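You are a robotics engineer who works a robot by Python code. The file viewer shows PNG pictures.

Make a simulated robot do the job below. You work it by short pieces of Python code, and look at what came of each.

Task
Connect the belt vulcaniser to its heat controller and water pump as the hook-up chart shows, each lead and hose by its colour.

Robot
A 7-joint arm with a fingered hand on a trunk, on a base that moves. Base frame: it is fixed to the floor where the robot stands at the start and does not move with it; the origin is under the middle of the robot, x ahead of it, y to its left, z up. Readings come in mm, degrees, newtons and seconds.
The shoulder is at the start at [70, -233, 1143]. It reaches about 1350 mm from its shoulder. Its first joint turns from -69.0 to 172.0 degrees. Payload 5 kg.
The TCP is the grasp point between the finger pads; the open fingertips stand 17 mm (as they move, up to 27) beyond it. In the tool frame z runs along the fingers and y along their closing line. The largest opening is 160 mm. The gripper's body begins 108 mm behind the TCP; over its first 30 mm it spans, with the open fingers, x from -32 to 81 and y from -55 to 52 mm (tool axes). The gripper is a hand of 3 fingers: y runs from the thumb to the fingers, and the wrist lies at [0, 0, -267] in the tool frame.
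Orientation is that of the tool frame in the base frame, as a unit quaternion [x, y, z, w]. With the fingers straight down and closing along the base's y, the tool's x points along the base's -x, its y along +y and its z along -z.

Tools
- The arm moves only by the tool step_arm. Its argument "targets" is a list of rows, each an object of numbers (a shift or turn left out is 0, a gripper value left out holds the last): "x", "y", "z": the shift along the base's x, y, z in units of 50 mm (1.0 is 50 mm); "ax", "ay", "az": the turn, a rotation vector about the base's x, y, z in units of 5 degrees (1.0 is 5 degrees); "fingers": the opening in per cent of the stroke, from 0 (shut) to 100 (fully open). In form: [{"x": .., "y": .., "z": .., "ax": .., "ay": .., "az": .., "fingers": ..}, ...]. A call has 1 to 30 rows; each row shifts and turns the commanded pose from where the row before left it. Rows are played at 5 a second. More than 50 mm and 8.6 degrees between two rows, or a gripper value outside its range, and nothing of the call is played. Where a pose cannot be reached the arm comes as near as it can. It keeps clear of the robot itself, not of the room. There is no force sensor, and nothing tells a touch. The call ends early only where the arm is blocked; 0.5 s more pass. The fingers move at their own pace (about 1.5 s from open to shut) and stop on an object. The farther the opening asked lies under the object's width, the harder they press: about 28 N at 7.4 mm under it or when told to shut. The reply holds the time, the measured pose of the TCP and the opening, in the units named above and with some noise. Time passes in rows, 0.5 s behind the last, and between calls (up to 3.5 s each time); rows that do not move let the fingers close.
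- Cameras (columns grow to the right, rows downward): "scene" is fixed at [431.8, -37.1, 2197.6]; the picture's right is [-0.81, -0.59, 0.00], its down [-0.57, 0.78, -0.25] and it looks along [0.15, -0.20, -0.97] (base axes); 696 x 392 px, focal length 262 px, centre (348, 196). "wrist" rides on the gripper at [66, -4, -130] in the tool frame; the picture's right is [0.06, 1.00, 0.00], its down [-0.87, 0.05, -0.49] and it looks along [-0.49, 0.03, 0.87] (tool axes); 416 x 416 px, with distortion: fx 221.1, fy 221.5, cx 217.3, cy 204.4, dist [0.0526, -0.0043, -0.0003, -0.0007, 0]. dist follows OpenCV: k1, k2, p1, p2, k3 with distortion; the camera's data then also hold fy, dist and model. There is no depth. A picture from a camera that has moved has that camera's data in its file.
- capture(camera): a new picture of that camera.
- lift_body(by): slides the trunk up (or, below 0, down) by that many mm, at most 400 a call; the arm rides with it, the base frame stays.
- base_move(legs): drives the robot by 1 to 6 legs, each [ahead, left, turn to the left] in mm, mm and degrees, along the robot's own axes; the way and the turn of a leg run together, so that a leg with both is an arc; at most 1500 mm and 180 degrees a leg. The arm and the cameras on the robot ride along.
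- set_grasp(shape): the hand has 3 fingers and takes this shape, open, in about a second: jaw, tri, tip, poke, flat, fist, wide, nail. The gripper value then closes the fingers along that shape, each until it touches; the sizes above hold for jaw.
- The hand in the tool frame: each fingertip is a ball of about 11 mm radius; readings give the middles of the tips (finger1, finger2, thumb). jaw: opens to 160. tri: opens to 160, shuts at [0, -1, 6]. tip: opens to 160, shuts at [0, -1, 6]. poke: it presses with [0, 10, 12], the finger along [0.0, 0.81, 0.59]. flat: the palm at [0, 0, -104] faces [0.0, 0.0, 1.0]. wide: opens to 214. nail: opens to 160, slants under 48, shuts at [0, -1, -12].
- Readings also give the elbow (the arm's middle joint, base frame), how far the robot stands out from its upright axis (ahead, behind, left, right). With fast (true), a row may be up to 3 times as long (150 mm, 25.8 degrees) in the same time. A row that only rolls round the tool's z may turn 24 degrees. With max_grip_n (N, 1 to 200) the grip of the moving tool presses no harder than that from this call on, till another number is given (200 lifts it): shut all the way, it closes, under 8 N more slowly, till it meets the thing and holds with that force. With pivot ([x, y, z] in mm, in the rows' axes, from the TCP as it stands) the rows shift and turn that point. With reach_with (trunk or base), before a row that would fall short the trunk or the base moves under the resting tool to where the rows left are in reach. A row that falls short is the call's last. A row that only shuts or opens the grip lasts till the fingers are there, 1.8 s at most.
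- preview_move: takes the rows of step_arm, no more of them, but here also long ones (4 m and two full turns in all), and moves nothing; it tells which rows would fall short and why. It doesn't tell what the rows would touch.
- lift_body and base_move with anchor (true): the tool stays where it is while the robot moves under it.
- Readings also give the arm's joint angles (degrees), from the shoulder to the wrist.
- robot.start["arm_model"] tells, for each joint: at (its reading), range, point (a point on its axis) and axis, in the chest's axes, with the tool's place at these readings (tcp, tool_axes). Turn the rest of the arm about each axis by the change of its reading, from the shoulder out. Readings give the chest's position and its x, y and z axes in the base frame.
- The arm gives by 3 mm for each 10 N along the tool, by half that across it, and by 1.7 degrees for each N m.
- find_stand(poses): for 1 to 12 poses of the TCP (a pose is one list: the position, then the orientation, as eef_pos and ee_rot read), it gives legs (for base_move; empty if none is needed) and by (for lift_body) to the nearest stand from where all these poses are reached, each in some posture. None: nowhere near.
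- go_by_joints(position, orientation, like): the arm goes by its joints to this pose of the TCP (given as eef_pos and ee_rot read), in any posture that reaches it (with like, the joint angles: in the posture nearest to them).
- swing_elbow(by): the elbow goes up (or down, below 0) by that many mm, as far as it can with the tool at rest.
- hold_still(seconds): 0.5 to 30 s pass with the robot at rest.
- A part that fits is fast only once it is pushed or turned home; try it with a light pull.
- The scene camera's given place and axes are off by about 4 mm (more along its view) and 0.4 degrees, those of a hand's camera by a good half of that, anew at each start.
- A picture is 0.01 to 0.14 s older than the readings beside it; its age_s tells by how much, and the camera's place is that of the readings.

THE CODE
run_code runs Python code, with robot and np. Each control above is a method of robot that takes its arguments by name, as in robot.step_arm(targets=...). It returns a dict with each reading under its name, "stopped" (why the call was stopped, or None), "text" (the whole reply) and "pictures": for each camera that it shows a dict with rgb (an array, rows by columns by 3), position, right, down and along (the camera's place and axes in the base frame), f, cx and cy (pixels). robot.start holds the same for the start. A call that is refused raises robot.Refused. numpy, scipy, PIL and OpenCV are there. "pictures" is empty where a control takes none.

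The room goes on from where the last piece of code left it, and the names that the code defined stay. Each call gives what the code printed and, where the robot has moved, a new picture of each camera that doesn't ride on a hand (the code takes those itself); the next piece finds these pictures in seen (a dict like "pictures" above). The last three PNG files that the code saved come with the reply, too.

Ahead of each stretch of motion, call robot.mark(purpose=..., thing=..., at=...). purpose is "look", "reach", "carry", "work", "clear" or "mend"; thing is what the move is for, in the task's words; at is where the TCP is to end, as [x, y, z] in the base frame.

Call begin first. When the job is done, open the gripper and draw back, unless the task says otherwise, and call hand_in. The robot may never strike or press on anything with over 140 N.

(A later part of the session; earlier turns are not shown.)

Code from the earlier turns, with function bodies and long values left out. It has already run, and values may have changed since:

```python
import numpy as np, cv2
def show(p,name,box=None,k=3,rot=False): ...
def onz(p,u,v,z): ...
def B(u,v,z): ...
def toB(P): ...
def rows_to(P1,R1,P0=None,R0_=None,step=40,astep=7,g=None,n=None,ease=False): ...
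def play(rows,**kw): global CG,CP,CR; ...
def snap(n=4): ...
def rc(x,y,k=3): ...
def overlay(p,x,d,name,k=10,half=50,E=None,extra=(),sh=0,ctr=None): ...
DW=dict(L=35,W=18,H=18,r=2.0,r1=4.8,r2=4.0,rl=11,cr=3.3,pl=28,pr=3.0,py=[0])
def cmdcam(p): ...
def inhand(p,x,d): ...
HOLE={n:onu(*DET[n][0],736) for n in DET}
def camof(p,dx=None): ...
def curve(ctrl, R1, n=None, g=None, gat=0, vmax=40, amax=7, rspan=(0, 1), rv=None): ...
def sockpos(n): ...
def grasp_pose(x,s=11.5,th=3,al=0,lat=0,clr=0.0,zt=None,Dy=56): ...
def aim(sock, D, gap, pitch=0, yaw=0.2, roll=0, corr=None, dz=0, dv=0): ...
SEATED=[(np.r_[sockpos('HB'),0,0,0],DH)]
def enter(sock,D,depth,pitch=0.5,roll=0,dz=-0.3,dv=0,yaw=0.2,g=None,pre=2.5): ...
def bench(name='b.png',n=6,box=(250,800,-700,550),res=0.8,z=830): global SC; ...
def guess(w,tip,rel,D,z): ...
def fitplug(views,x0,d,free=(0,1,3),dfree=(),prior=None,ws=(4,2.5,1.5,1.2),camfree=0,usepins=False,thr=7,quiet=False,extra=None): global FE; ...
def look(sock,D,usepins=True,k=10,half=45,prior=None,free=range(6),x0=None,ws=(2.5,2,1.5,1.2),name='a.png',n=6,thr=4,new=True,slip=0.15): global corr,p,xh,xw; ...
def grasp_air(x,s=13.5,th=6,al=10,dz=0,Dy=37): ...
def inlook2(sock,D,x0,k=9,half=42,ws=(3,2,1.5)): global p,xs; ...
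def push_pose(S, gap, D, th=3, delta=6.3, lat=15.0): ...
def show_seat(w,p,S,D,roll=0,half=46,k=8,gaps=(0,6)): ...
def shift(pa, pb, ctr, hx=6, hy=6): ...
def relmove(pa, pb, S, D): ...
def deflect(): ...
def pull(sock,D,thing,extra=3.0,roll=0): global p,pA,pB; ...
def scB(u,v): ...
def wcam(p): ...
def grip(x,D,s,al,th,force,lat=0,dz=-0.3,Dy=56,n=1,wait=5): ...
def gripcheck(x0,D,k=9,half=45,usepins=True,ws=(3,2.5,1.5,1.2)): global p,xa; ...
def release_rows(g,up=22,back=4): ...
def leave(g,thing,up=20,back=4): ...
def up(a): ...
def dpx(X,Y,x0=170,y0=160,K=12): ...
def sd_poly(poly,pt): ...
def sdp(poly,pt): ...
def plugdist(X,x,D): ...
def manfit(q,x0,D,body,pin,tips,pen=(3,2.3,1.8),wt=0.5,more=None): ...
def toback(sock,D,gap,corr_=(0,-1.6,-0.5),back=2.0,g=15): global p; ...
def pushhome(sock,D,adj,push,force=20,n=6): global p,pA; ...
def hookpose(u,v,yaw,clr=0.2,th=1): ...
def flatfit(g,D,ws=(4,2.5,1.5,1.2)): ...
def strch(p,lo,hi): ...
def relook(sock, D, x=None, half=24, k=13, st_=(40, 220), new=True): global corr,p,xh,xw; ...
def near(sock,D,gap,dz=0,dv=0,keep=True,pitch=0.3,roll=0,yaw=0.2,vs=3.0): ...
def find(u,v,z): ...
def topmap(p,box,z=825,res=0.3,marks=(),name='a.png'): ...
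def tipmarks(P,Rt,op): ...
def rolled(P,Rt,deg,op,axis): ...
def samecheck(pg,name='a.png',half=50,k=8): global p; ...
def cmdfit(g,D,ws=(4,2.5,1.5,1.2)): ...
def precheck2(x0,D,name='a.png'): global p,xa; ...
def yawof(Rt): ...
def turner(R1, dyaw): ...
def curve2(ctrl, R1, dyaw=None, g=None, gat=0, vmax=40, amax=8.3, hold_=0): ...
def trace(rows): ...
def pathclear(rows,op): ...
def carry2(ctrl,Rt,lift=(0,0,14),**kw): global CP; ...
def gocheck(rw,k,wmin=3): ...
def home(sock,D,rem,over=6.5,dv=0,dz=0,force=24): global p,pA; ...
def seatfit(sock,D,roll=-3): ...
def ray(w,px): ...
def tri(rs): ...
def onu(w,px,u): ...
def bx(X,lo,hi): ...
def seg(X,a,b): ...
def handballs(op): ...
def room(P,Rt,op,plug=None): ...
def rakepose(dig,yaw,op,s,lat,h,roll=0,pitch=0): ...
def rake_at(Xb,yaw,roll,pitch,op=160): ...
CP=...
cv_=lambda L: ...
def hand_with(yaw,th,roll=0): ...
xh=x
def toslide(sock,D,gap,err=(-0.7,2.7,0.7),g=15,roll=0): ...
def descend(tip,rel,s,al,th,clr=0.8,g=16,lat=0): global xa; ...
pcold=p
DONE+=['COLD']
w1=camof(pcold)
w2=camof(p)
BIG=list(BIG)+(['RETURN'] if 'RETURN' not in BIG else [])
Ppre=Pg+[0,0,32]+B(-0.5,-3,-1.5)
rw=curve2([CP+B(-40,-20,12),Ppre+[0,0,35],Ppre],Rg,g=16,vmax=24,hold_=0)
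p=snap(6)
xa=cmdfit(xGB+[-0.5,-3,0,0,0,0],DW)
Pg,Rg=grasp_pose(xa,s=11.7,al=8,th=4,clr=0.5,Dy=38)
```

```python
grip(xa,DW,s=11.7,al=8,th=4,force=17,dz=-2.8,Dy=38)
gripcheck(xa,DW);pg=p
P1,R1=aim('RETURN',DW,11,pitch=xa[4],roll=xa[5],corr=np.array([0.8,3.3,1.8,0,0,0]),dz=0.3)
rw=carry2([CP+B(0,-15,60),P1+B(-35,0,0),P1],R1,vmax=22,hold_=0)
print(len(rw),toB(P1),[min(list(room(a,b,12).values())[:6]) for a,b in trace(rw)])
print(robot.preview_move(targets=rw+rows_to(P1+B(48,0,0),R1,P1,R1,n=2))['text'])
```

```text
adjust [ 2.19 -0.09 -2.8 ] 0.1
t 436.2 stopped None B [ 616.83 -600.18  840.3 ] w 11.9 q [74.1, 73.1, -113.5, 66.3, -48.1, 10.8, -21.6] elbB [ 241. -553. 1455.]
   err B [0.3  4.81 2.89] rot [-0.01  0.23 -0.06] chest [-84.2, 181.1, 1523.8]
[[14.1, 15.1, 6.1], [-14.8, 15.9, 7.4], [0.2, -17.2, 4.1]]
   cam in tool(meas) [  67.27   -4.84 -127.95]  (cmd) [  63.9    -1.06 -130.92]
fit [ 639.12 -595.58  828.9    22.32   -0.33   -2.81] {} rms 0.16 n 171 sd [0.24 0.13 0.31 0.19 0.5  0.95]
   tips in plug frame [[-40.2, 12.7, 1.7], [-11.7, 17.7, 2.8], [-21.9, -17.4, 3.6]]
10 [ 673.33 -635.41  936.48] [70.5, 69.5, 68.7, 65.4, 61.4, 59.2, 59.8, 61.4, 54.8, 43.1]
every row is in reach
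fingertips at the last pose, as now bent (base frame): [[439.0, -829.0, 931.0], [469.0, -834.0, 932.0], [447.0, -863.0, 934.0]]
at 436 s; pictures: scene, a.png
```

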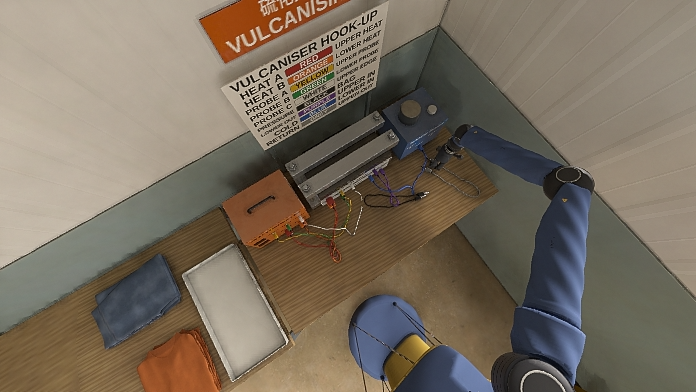

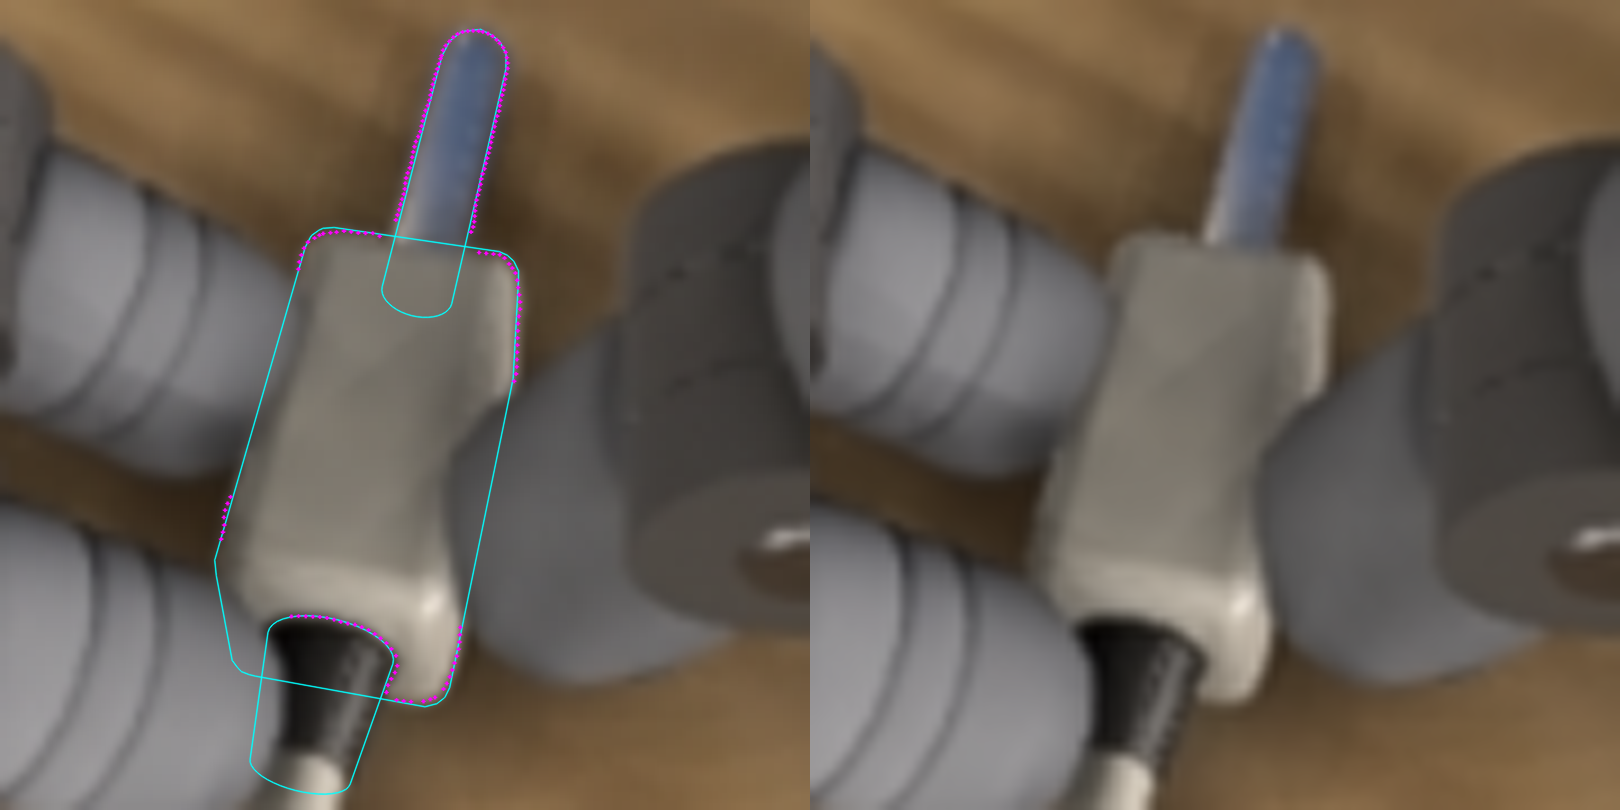

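```python
robot.mark(purpose='carry',thing='grey hose to RETURN',at=P1.tolist())
if gocheck(rw,3):
    look('RETURN',DW,k=9,half=50);show(p,'b.png',k=2,rot=True)
```

```text
t 437.2 stopped None B [ 616.25 -601.47  852.4 ] w 11.9 q [75.2, 74.0, -113.1, 67.5, -49.6, 10.1, -21.9] elbB [ 237. -556. 1463.]
   err B [-0.28  3.52  0.99] rot [-0.11  0.18 -0.06] chest [-84.3, 180.7, 1523.7]
[[14.1, 15.1, 6.1], [-14.8, 15.9, 7.4], [0.2, -17.2, 4.1]]
t 439.0 stopped None B [ 675.5  -632.98  936.8 ] w 11.9 q [79.8, 71.9, -107.9, 59.8, -59.9, 9.8, -6.6] elbB [ 260. -544. 1480.]
   err B [2.17 2.43 0.32] rot [-0.45  0.1   0.11] chest [-81.9, 179.5, 1527.1]
[[14.1, 15.1, 6.1], [-14.8, 15.9, 7.4], [0.2, -17.2, 4.1]]
   cam in tool(meas) [  67.87   -3.55 -130.83]  (cmd) [  64.95   -0.69 -131.22]
fit [ 697.78 -635.13  927.26   -0.54   -0.97   -5.47] {} rms 0.14 n 162 sd [0.18 0.14 0.36 0.3  0.9  1.59]
   tips in plug frame [[-40.4, 12.0, 2.5], [-12.0, 17.3, 4.2], [-21.7, -17.9, 3.2]]
   moved in hand [-0.02  0.07 -0.71 -0.74 -0.64 -2.66] tip [-0.03 -0.32 -1.05]
   holes seen [] [0. 0. 0. 0. 0. 0.]
   world plug [ 699.42 -632.49  927.84   -0.36   -1.05   -5.87] tip-sock [-10.18  -0.88  -2.01] face-sock [-40.18  -0.69  -1.46]
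at 439 s; pictures: scene, a.png, b.png
```

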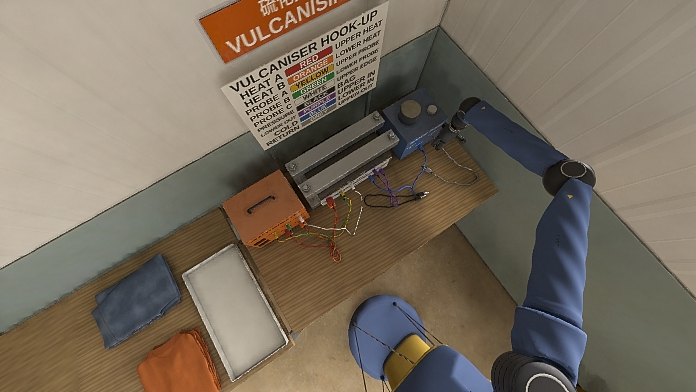

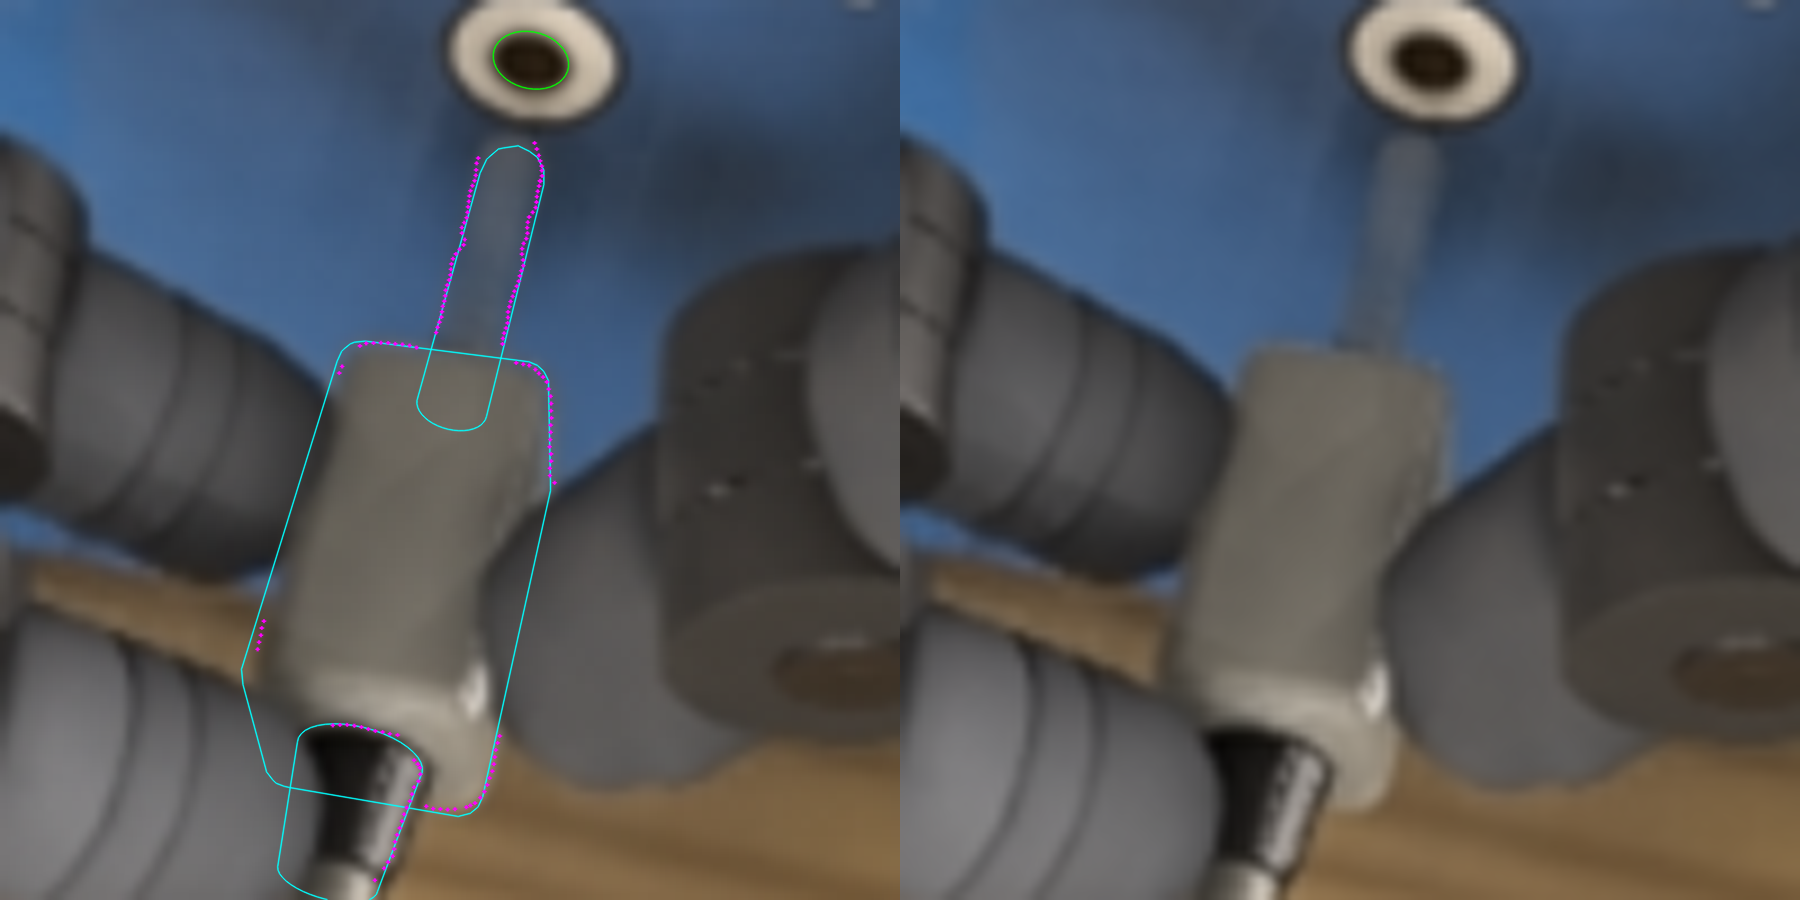

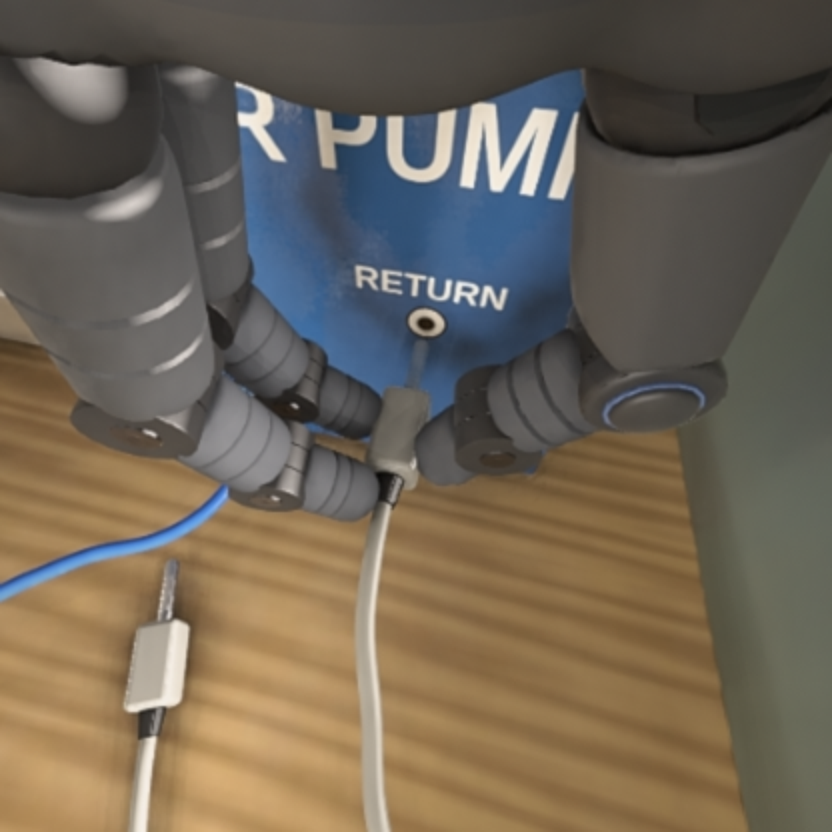

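```python
xh=xh+np.array([0,0,0.6,0,1.0,0])
robot.mark(purpose='work',thing='grey hose into RETURN',at=(CP+B(41,0,1)).tolist())
enter('RETURN',DW,6,pitch=0.4,roll=xh[5],dz=0.3,yaw=0.0,pre=2.5)
relook('RETURN',DW,half=26,st_=(10,200));print(deflect())
```

```text
t 440.8 stopped None B [ 691.41 -632.07  938.5 ] w 11.9 q [79.7, 70.0, -107.9, 56.7, -60.3, 10.9, -7.6] elbB [ 278. -534. 1476.]
   err B [1.96 2.88 1.23] rot [-0.46  0.47 -0.2 ] chest [-82.2, 179.7, 1527.1]
[[14.1, 15.1, 6.1], [-14.8, 15.9, 7.4], [0.2, -17.2, 4.1]]
   cam in tool(meas) [  67.55   -5.06 -128.48]  (cmd) [  63.87   -1.47 -130.21]
   holes [] corr [1.95 2.   0.31] tip-sock [ 6.31 -0.75 -0.16] [-0.2   0.04 -5.92]
2.758475098844757
at 441 s; pictures: scene, a.png
```

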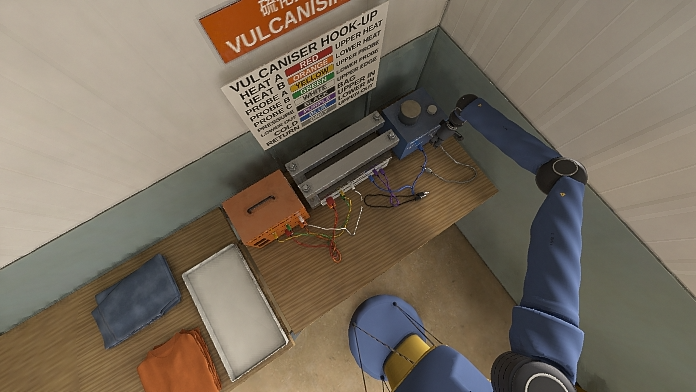

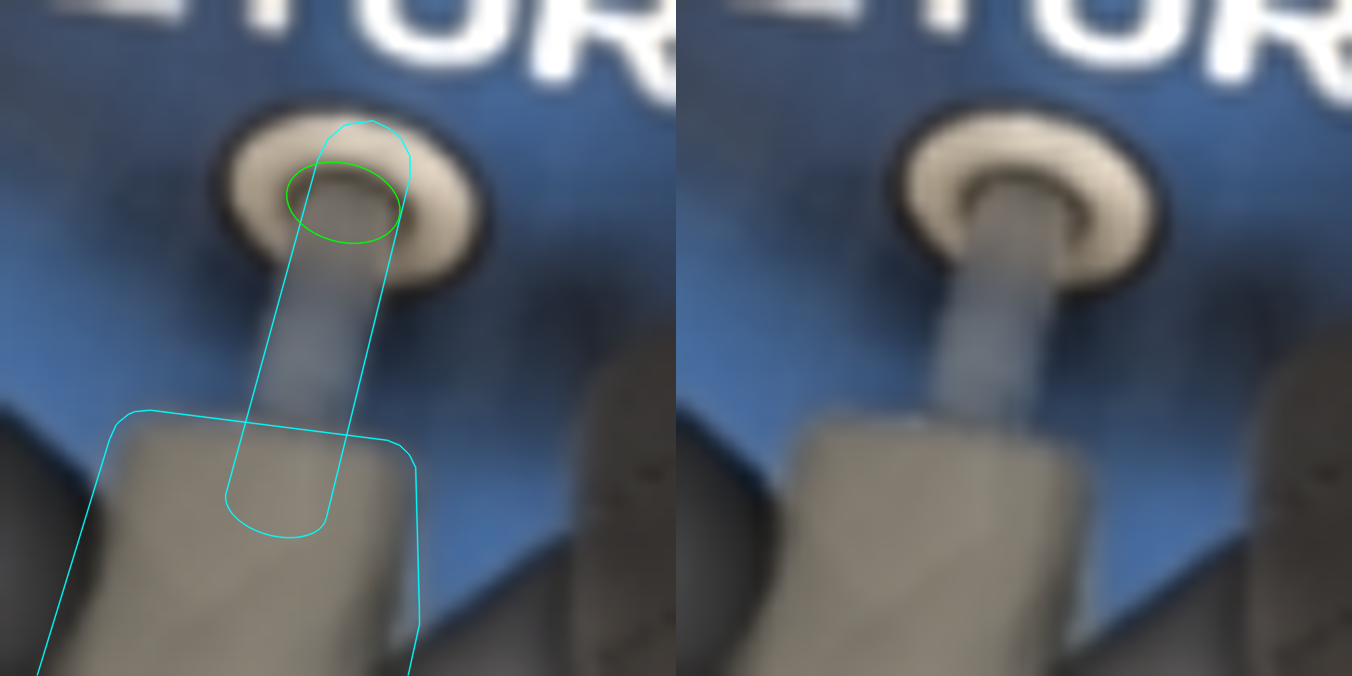

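```python
home('RETURN',DW,24.3,dv=0.3,dz=0,over=7);seatfit('RETURN',DW,-6)
```

```text
t 443.5 stopped None B [ 714.79 -632.5   939.  ] w 11.7 q [79.2, 66.1, -108.1, 49.9, -61.2, 13.6, -9.9] elbB [ 304. -511. 1466.]
   err B [-5.97  2.16  1.73] rot [-0.3   0.75 -0.08] chest [-86.0, 181.2, 1526.9]
[[15.6, 16.5, 6.4], [-15.1, 17.3, 7.4], [-0.5, -15.8, 4.8]]
   cam in tool(meas) [  64.96   -4.8  -130.3 ]  (cmd) [  68.56   -1.25 -133.37]
   deflect -3.3253325176382953 []
fit [ 740.47 -631.54  929.26    0.27    1.17   -4.85] {} rms 0.21 n 106 sd [0.33 0.18 0.29 0.4  1.1  1.2 ]
   face-sock [ 0.87  0.26 -0.04] [ 0.27  1.17 -4.85] (1.3, 99)
at 444 s; pictures: scene, a.png
```

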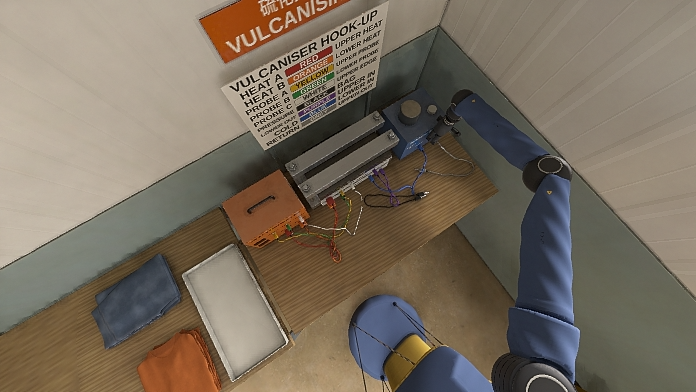

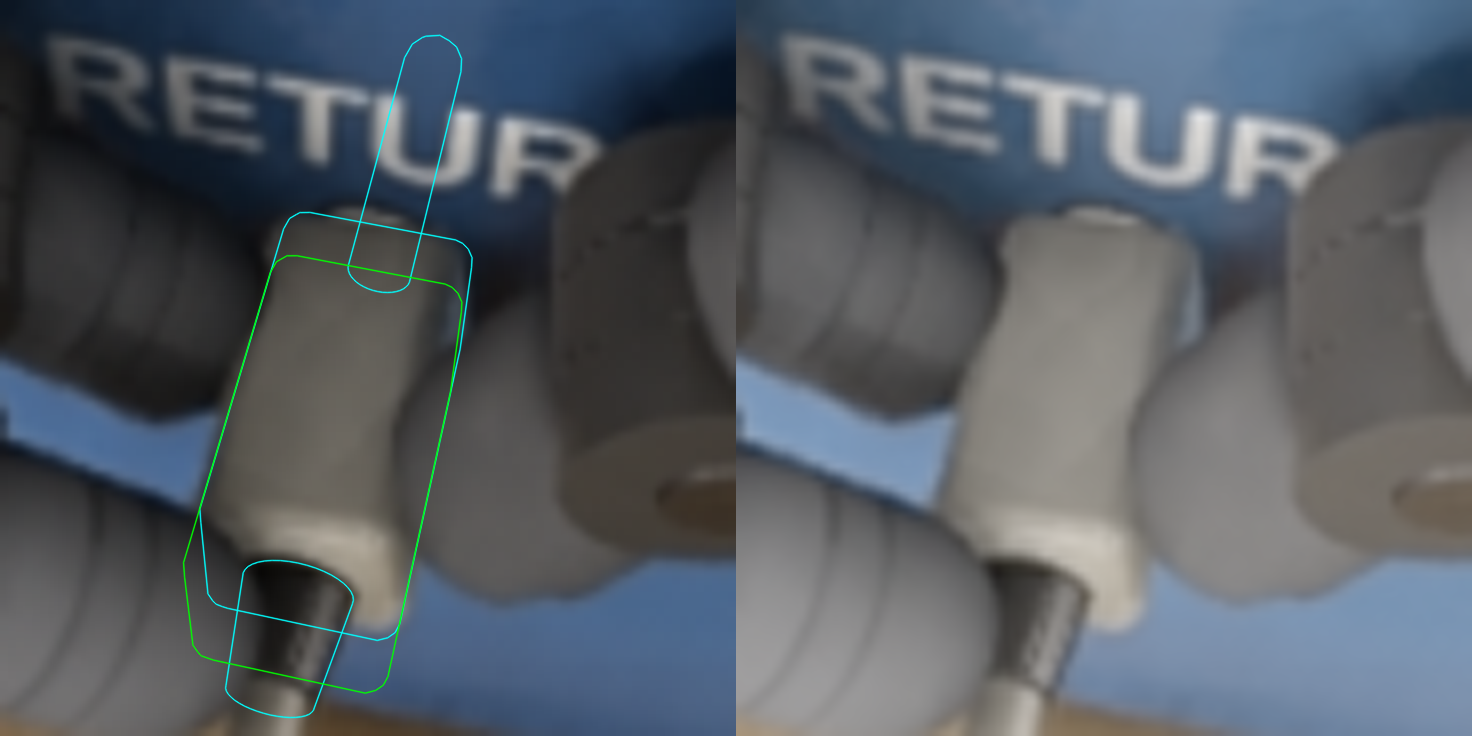

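```python
pull('RETURN',DW,'grey hose at RETURN',extra=6.8);seatfit('RETURN',DW,-5)
show(p,'c.png',k=3,rot=True)
bench('b.png',n=12,box=(250,800,-760,0),res=0.5)
```

```text
t 444.4 stopped None B [ 713.47 -632.68  939.2 ] w 12.0 q [79.3, 67.3, -107.6, 52.1, -60.7, 12.3, -9.1] elbB [ 296. -519. 1470.]
   err B [2.84 1.97 1.93] rot [-0.52  0.22  0.02] chest [-83.2, 178.0, 1527.5]
   cam in tool(meas) [  66.     -2.43 -129.03]  (cmd) [  62.07    0.04 -131.09]
   panel moved 0.81 plug moved 0.73 plug toward panel -0.08
   deflection now 3.7
fit [ 739.02 -631.46  929.27   -0.15    1.46   -4.5 ] {} rms 0.2 n 100 sd [0.34 0.2  0.28 0.42 1.1  1.4 ]
   face-sock [-0.58  0.34 -0.03] [-0.15  1.46 -4.5 ] (2.6, 99)
at 444 s; pictures: scene, a.png, c.png, b.png
```

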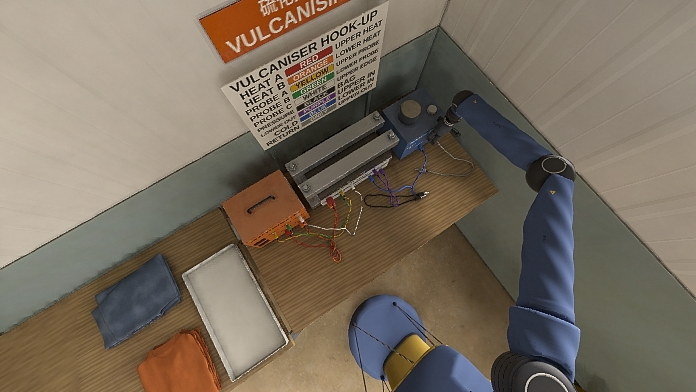

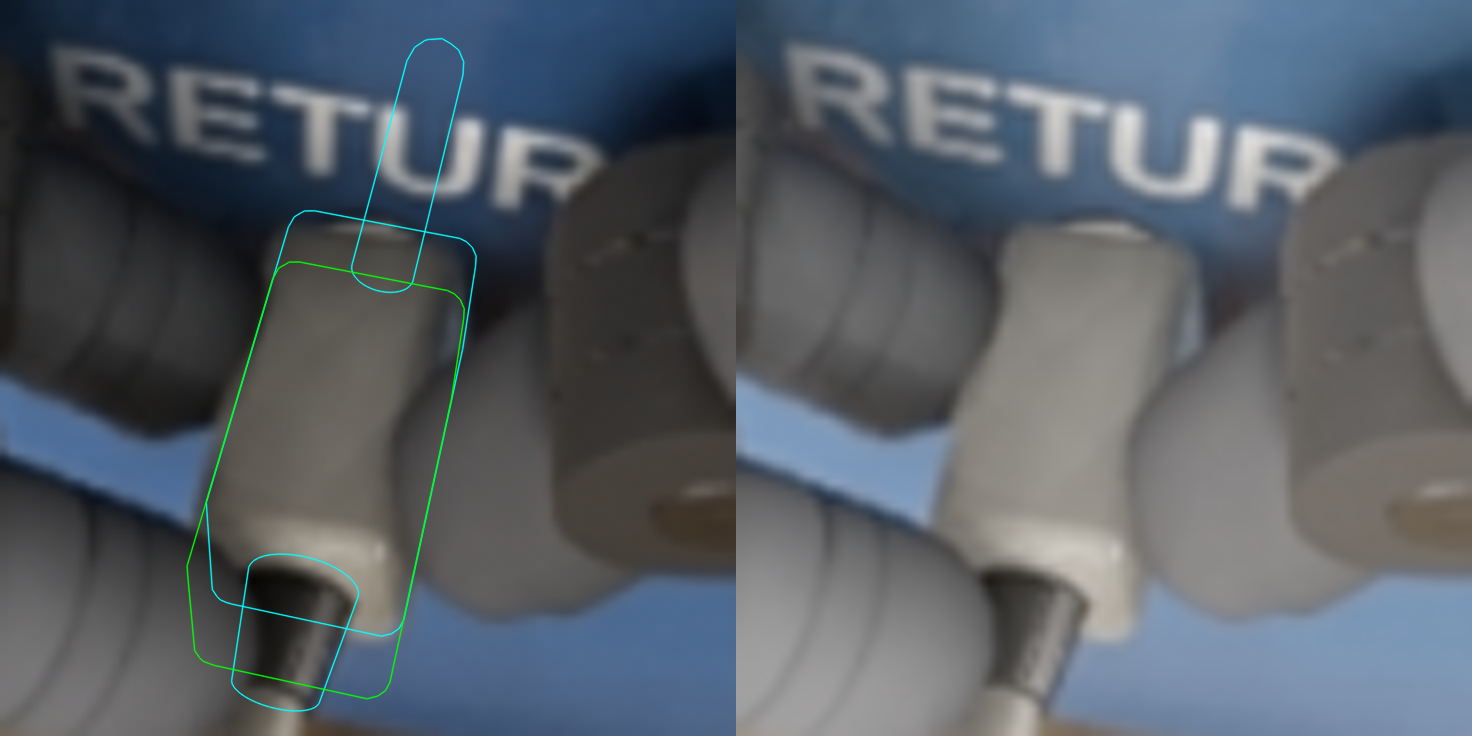

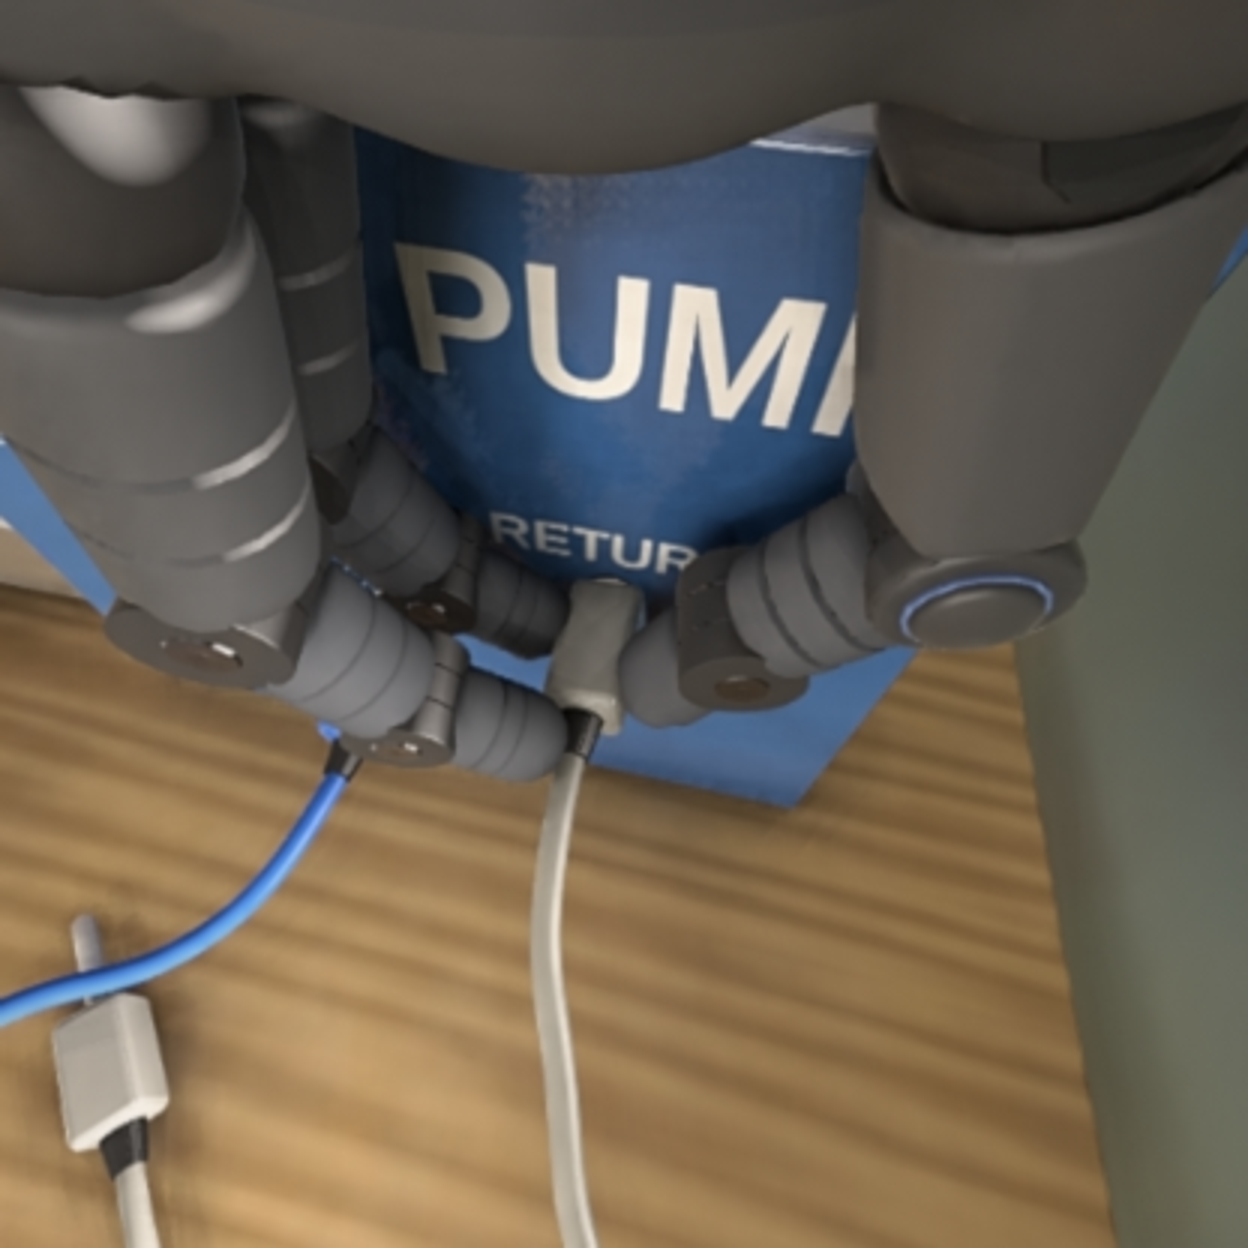

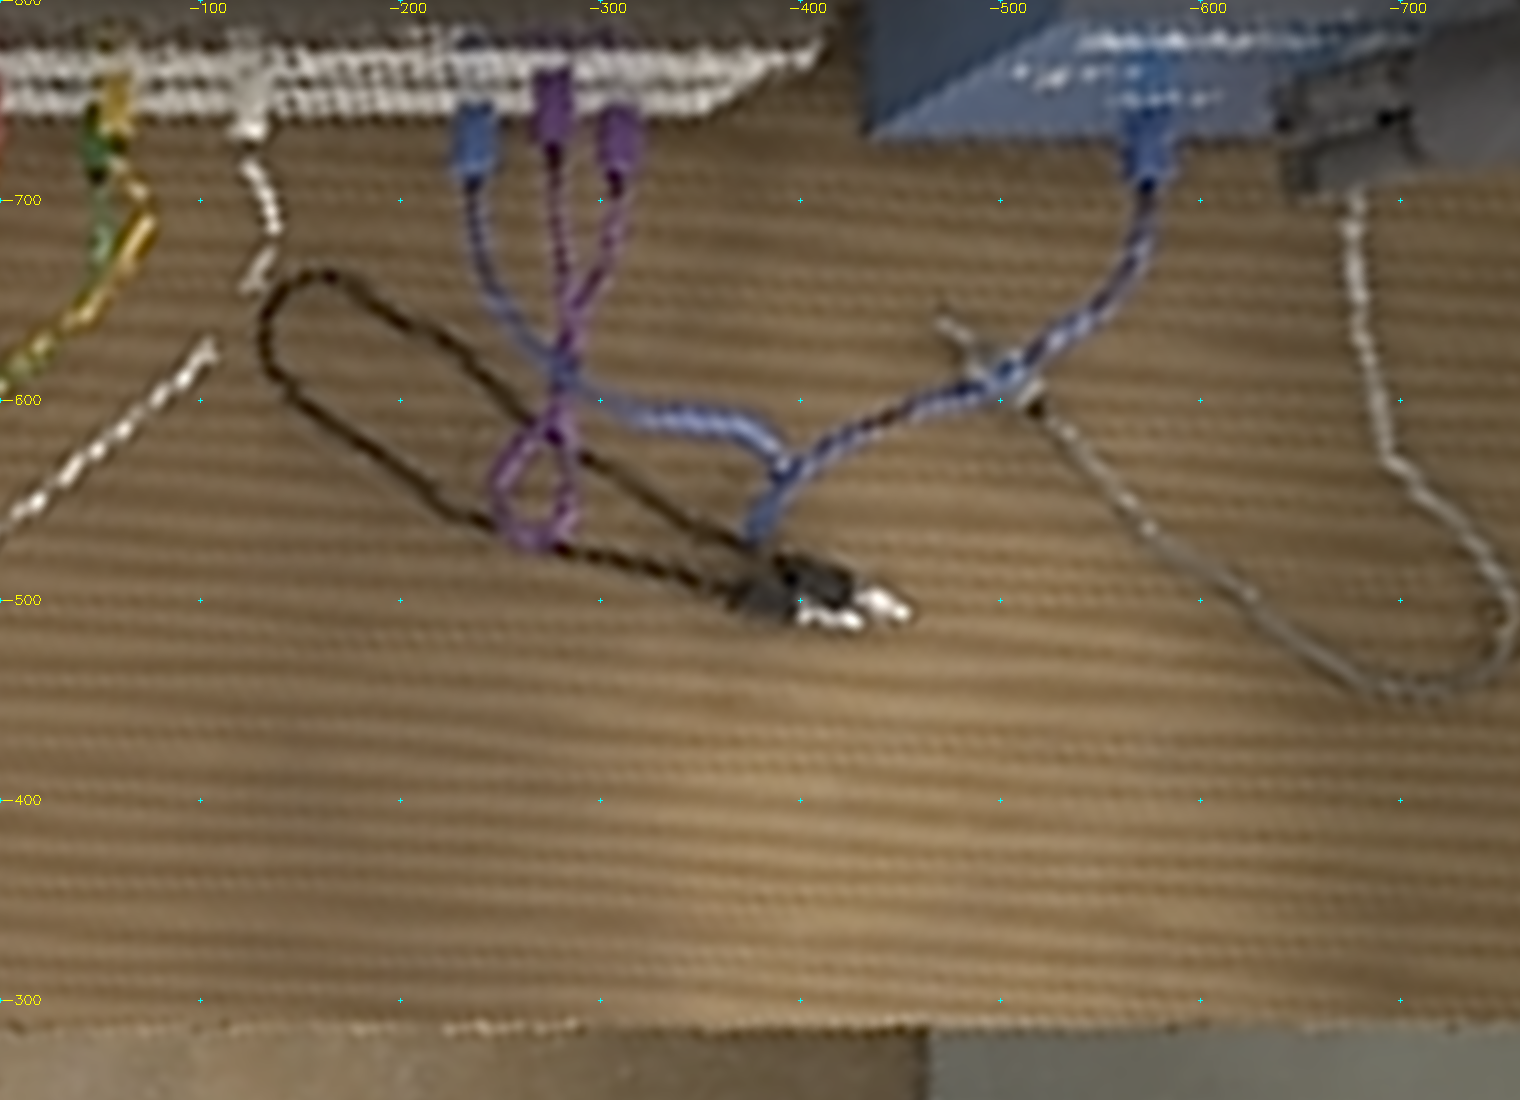

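```python
pull('RETURN',DW,'grey hose at RETURN',extra=2.2)
w=camof(p);g=guess(w,(85,920),(128,1172),DW,830.6);xGA,d=fitplug([w],g,DW,free=(0,1,3),usepins=True);print(g,xGA)
```

```text
t 445.3 stopped None B [ 712.95 -632.45  939.5 ] w 12.0 q [79.4, 67.8, -107.3, 53.1, -60.5, 11.9, -8.8] elbB [ 291. -520. 1472.]
   err B [4.52 2.21 2.23] rot [-0.42 -0.12 -0.2 ] chest [-81.3, 178.2, 1526.5]
   cam in tool(meas) [  66.33   -3.69 -129.49]  (cmd) [  61.46   -1.05 -131.33]
   panel moved 0.45 plug moved 0.32 plug toward panel -0.13
   deflection now 4.5
   len 71.9
fit [ 628.65 -505.01  830.6    45.38    0.      0.  ] {} rms 0.19 n 261 sd [0.07 0.07 0.16]
[ 628.32 -505.18  830.6    44.44    0.      0.  ] [ 628.65 -505.01  830.6    45.38    0.      0.  ]
at 445 s; pictures: scene, a.png
```

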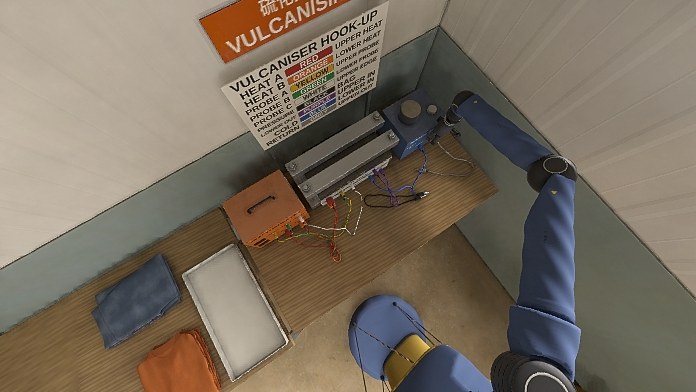

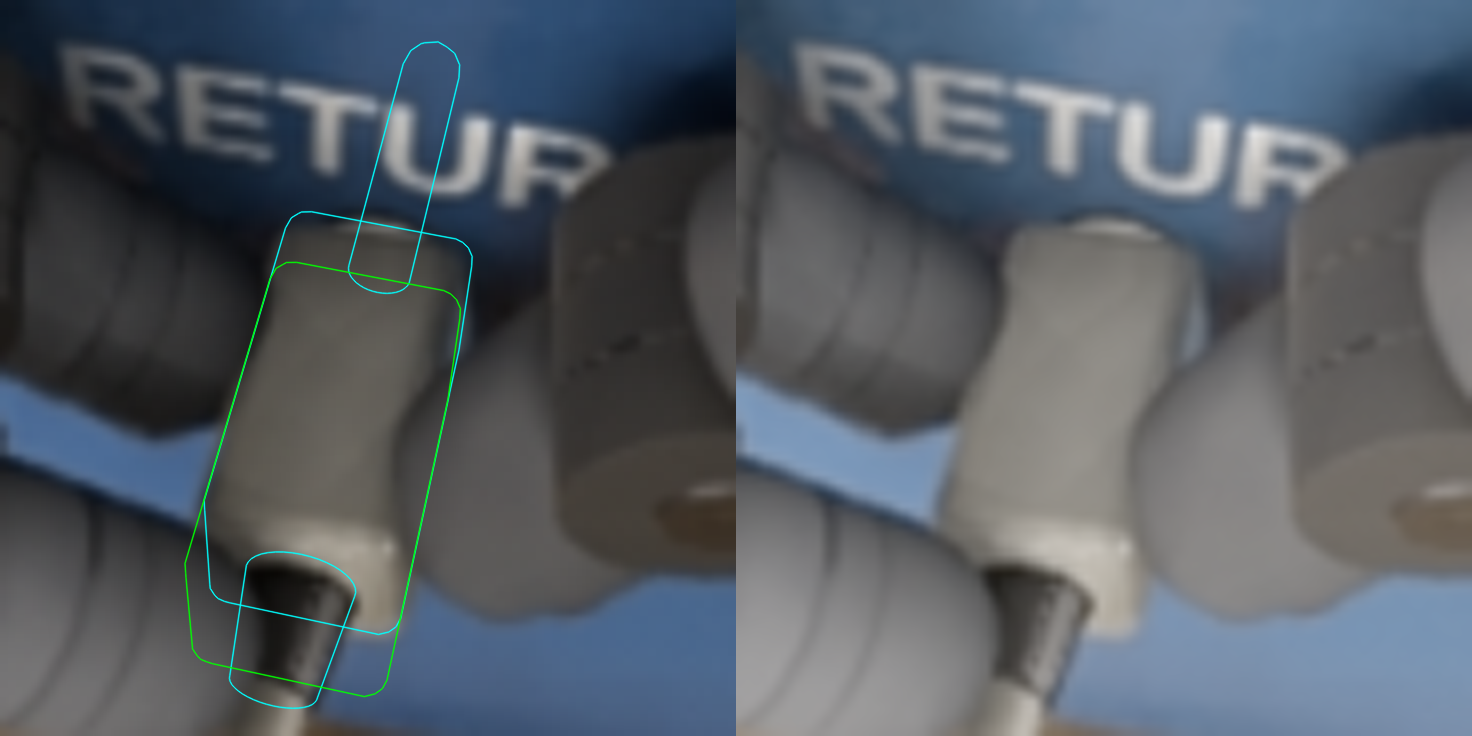

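```python
DONE+=['RETURN'];SEATED.append((np.r_[sockpos('RETURN'),0,0,0],DW))
leave(15,'grey hose at RETURN',up=24,back=8)
Rg=hand_with(-97,3);Ppre=B(497,-400,892)
rw=curve2([CP+B(-70,10,20),Ppre+[0,0,75],Ppre],Rg,g=15,vmax=40,hold_=1)
print(len(rw),[min(list(room(a,b,26).values())[:6]) for a,b in trace(rw)]);pv=robot.preview_move(targets=rw);print(pv['text'])
if pv['text'].startswith('every row'):
    robot.mark(purpose='reach',thing='black hose plug',at=B(497,-400,840).tolist())
    r=play(rw)
    p=snap(8);show(p,'b.png',k=3,rot=True);topmap(p,(420,620,-520,-270),z=830,res=0.22)
```

```text
t 447.2 stopped None B [ 700.57 -630.84  964.7 ] w 24.6 q [81.4, 70.2, -106.6, 56.6, -62.7, 10.2, -8.8] elbB [ 278. -536. 1484.]
   err B [0.14 3.82 3.43] rot [-0.32 -0.09  0.03] chest [-83.8, 179.1, 1527.8]
16 [16.3, 24.6, 34.3, 50.7, 70.3, 80.4, 91.0, 102.1, 113.7, 125.6, 137.5, 145.0, 132.3, 121.6, 113.3, 107.8]
every row is in reach
fingertips at the last pose, as now bent (base frame): [[352.0, -545.0, 887.0], [338.0, -572.0, 889.0], [303.0, -537.0, 889.0]]
t 450.7 stopped None B [ 497.29 -395.59  894.3 ] w 24.6 q [72.6, 79.1, -104.2, 102.5, -62.1, -12.1, 129.3] elbB [ 195. -580. 1476.]
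   err B [0.29 4.41 2.3 ] rot [-0.06  0.41 -0.05] chest [-83.7, 179.6, 1524.8]
   cam in tool(meas) [  65.33   -4.77 -129.4 ]  (cmd) [  69.85   -4.09 -131.84]
at 451 s; pictures: scene, b.png, a.png
```

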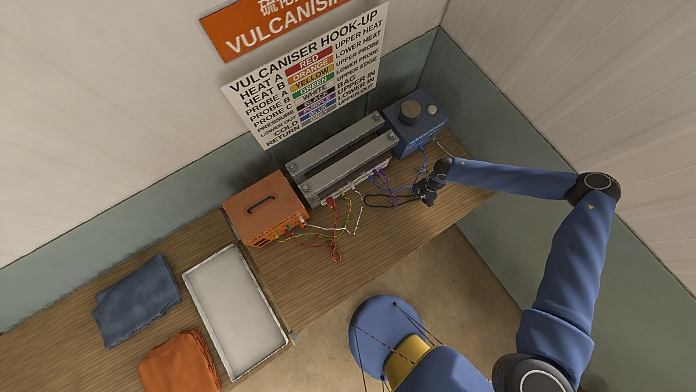

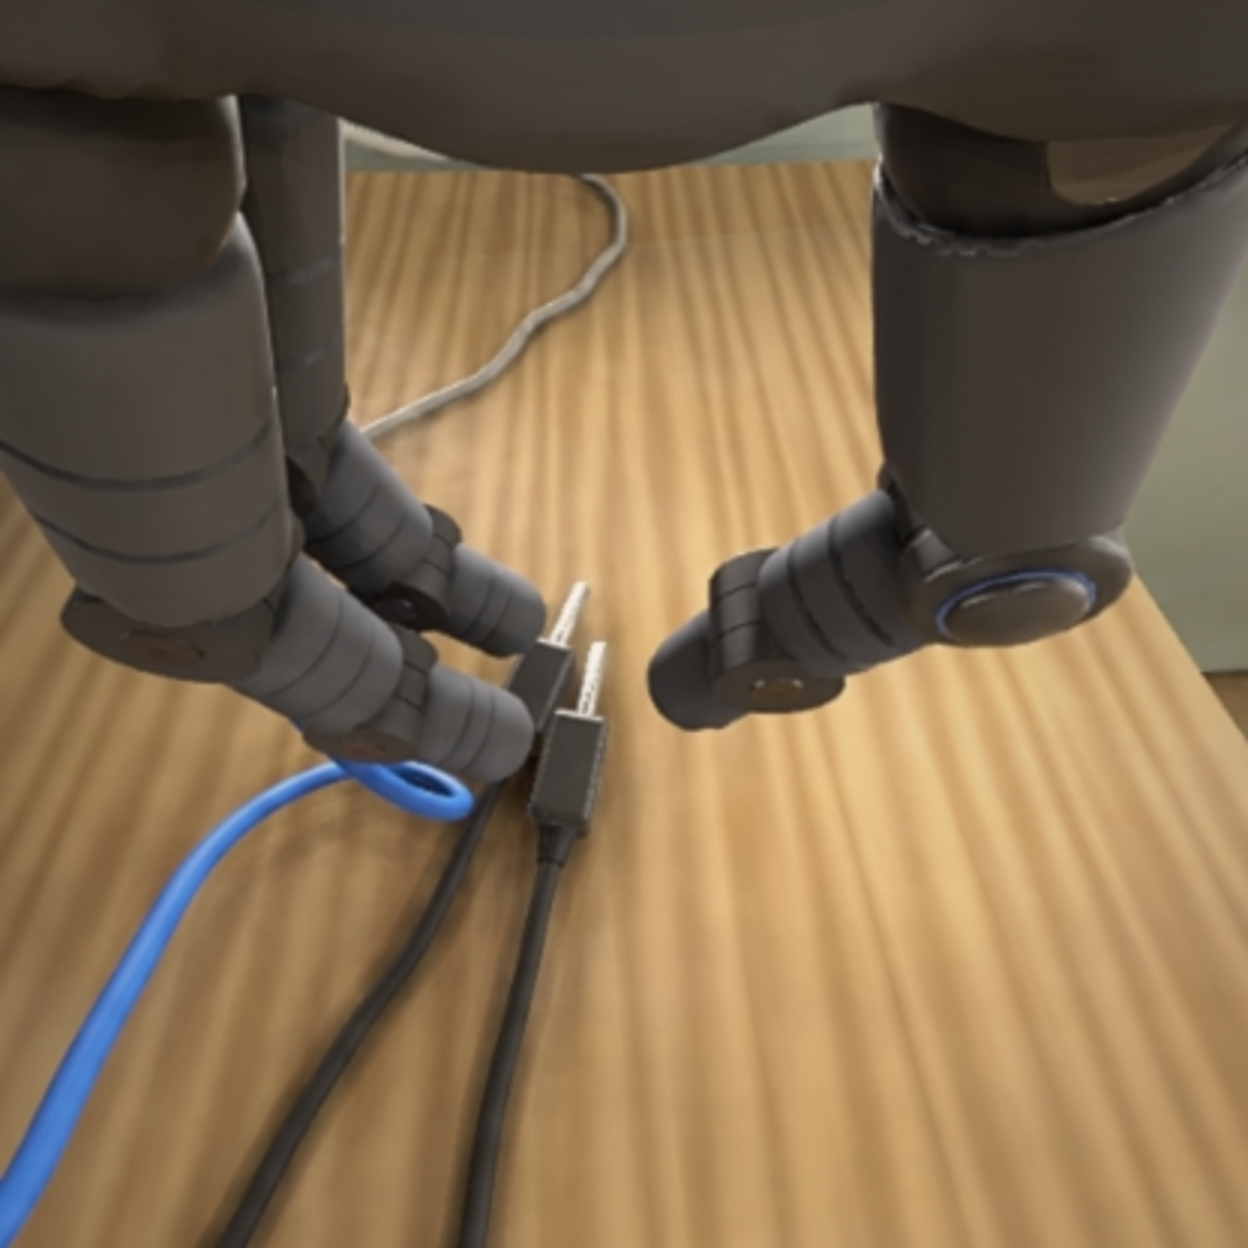

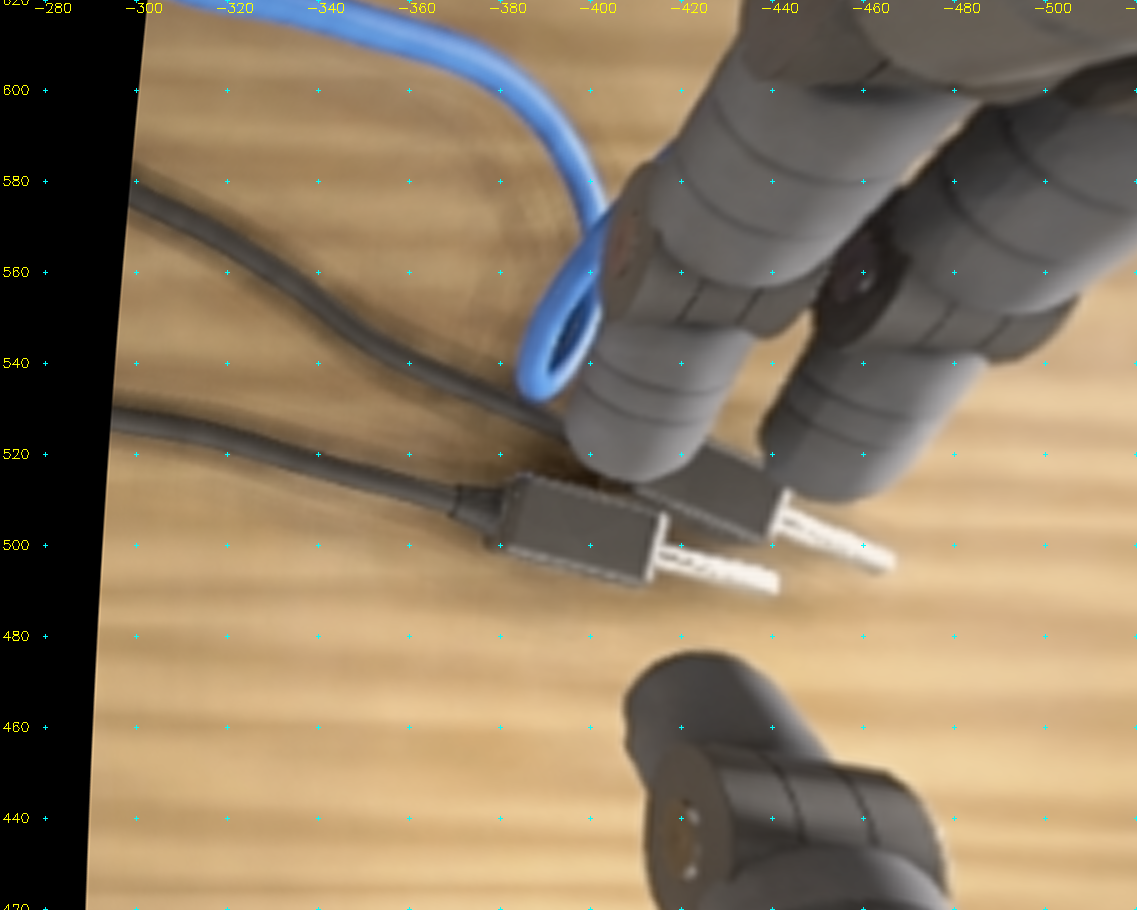

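```python
q=cmdcam(p)
gB=guess(q,(599,642),(550,865),DW,828.5);xKB=cmdfit(gB,DW);E1=FE[0][0]
overlay(q,xKB,DW,'b.png',7,60,E1)
a_=toB(onz(q,*rc(585,582),828.5));b_=toB(onz(q,*rc(556,648),828.5));yA=np.degrees(np.arctan2(a_[1]-b_[1],a_[0]-b_[0]));print(a_,b_,yA)
xKA=np.array([a_[0]-30*np.cos(np.radians(yA)),a_[1]-30*np.sin(np.radians(yA)),828.5,yA,0,0])
Ph,Rh=grasp_pose(xKB,s=44,al=0,th=2,clr=0.8,Dy=33,lat=0)
print(gB,xKB,xKA,toB(Ph))
dq=camof(p)['position']-q['position']
topmap(p,(420,620,-500,-270),z=826,res=0.22,marks=[(X+dq,r_) for X,r_ in tipmarks(Ph,Rh,11)])
```

```text
len 73.9
fit [ 500.02 -413.61  828.78 -105.03    0.      0.  ] {} rms 0.15 n 183 sd [0.09 0.18 0.23]
[ 495.71 -470.3   828.5 ] [ 506.91 -443.32  828.5 ] -112.52386363765771
[ 499.79 -415.57  828.5  -104.31    0.      0.  ] [ 500.02 -413.61  828.78 -105.03    0.      0.  ] [ 507.21 -442.59  828.5  -112.52    0.      0.  ] [ 515.4  -356.32  839.82]
at 451 s; pictures: b.png, a.png
```

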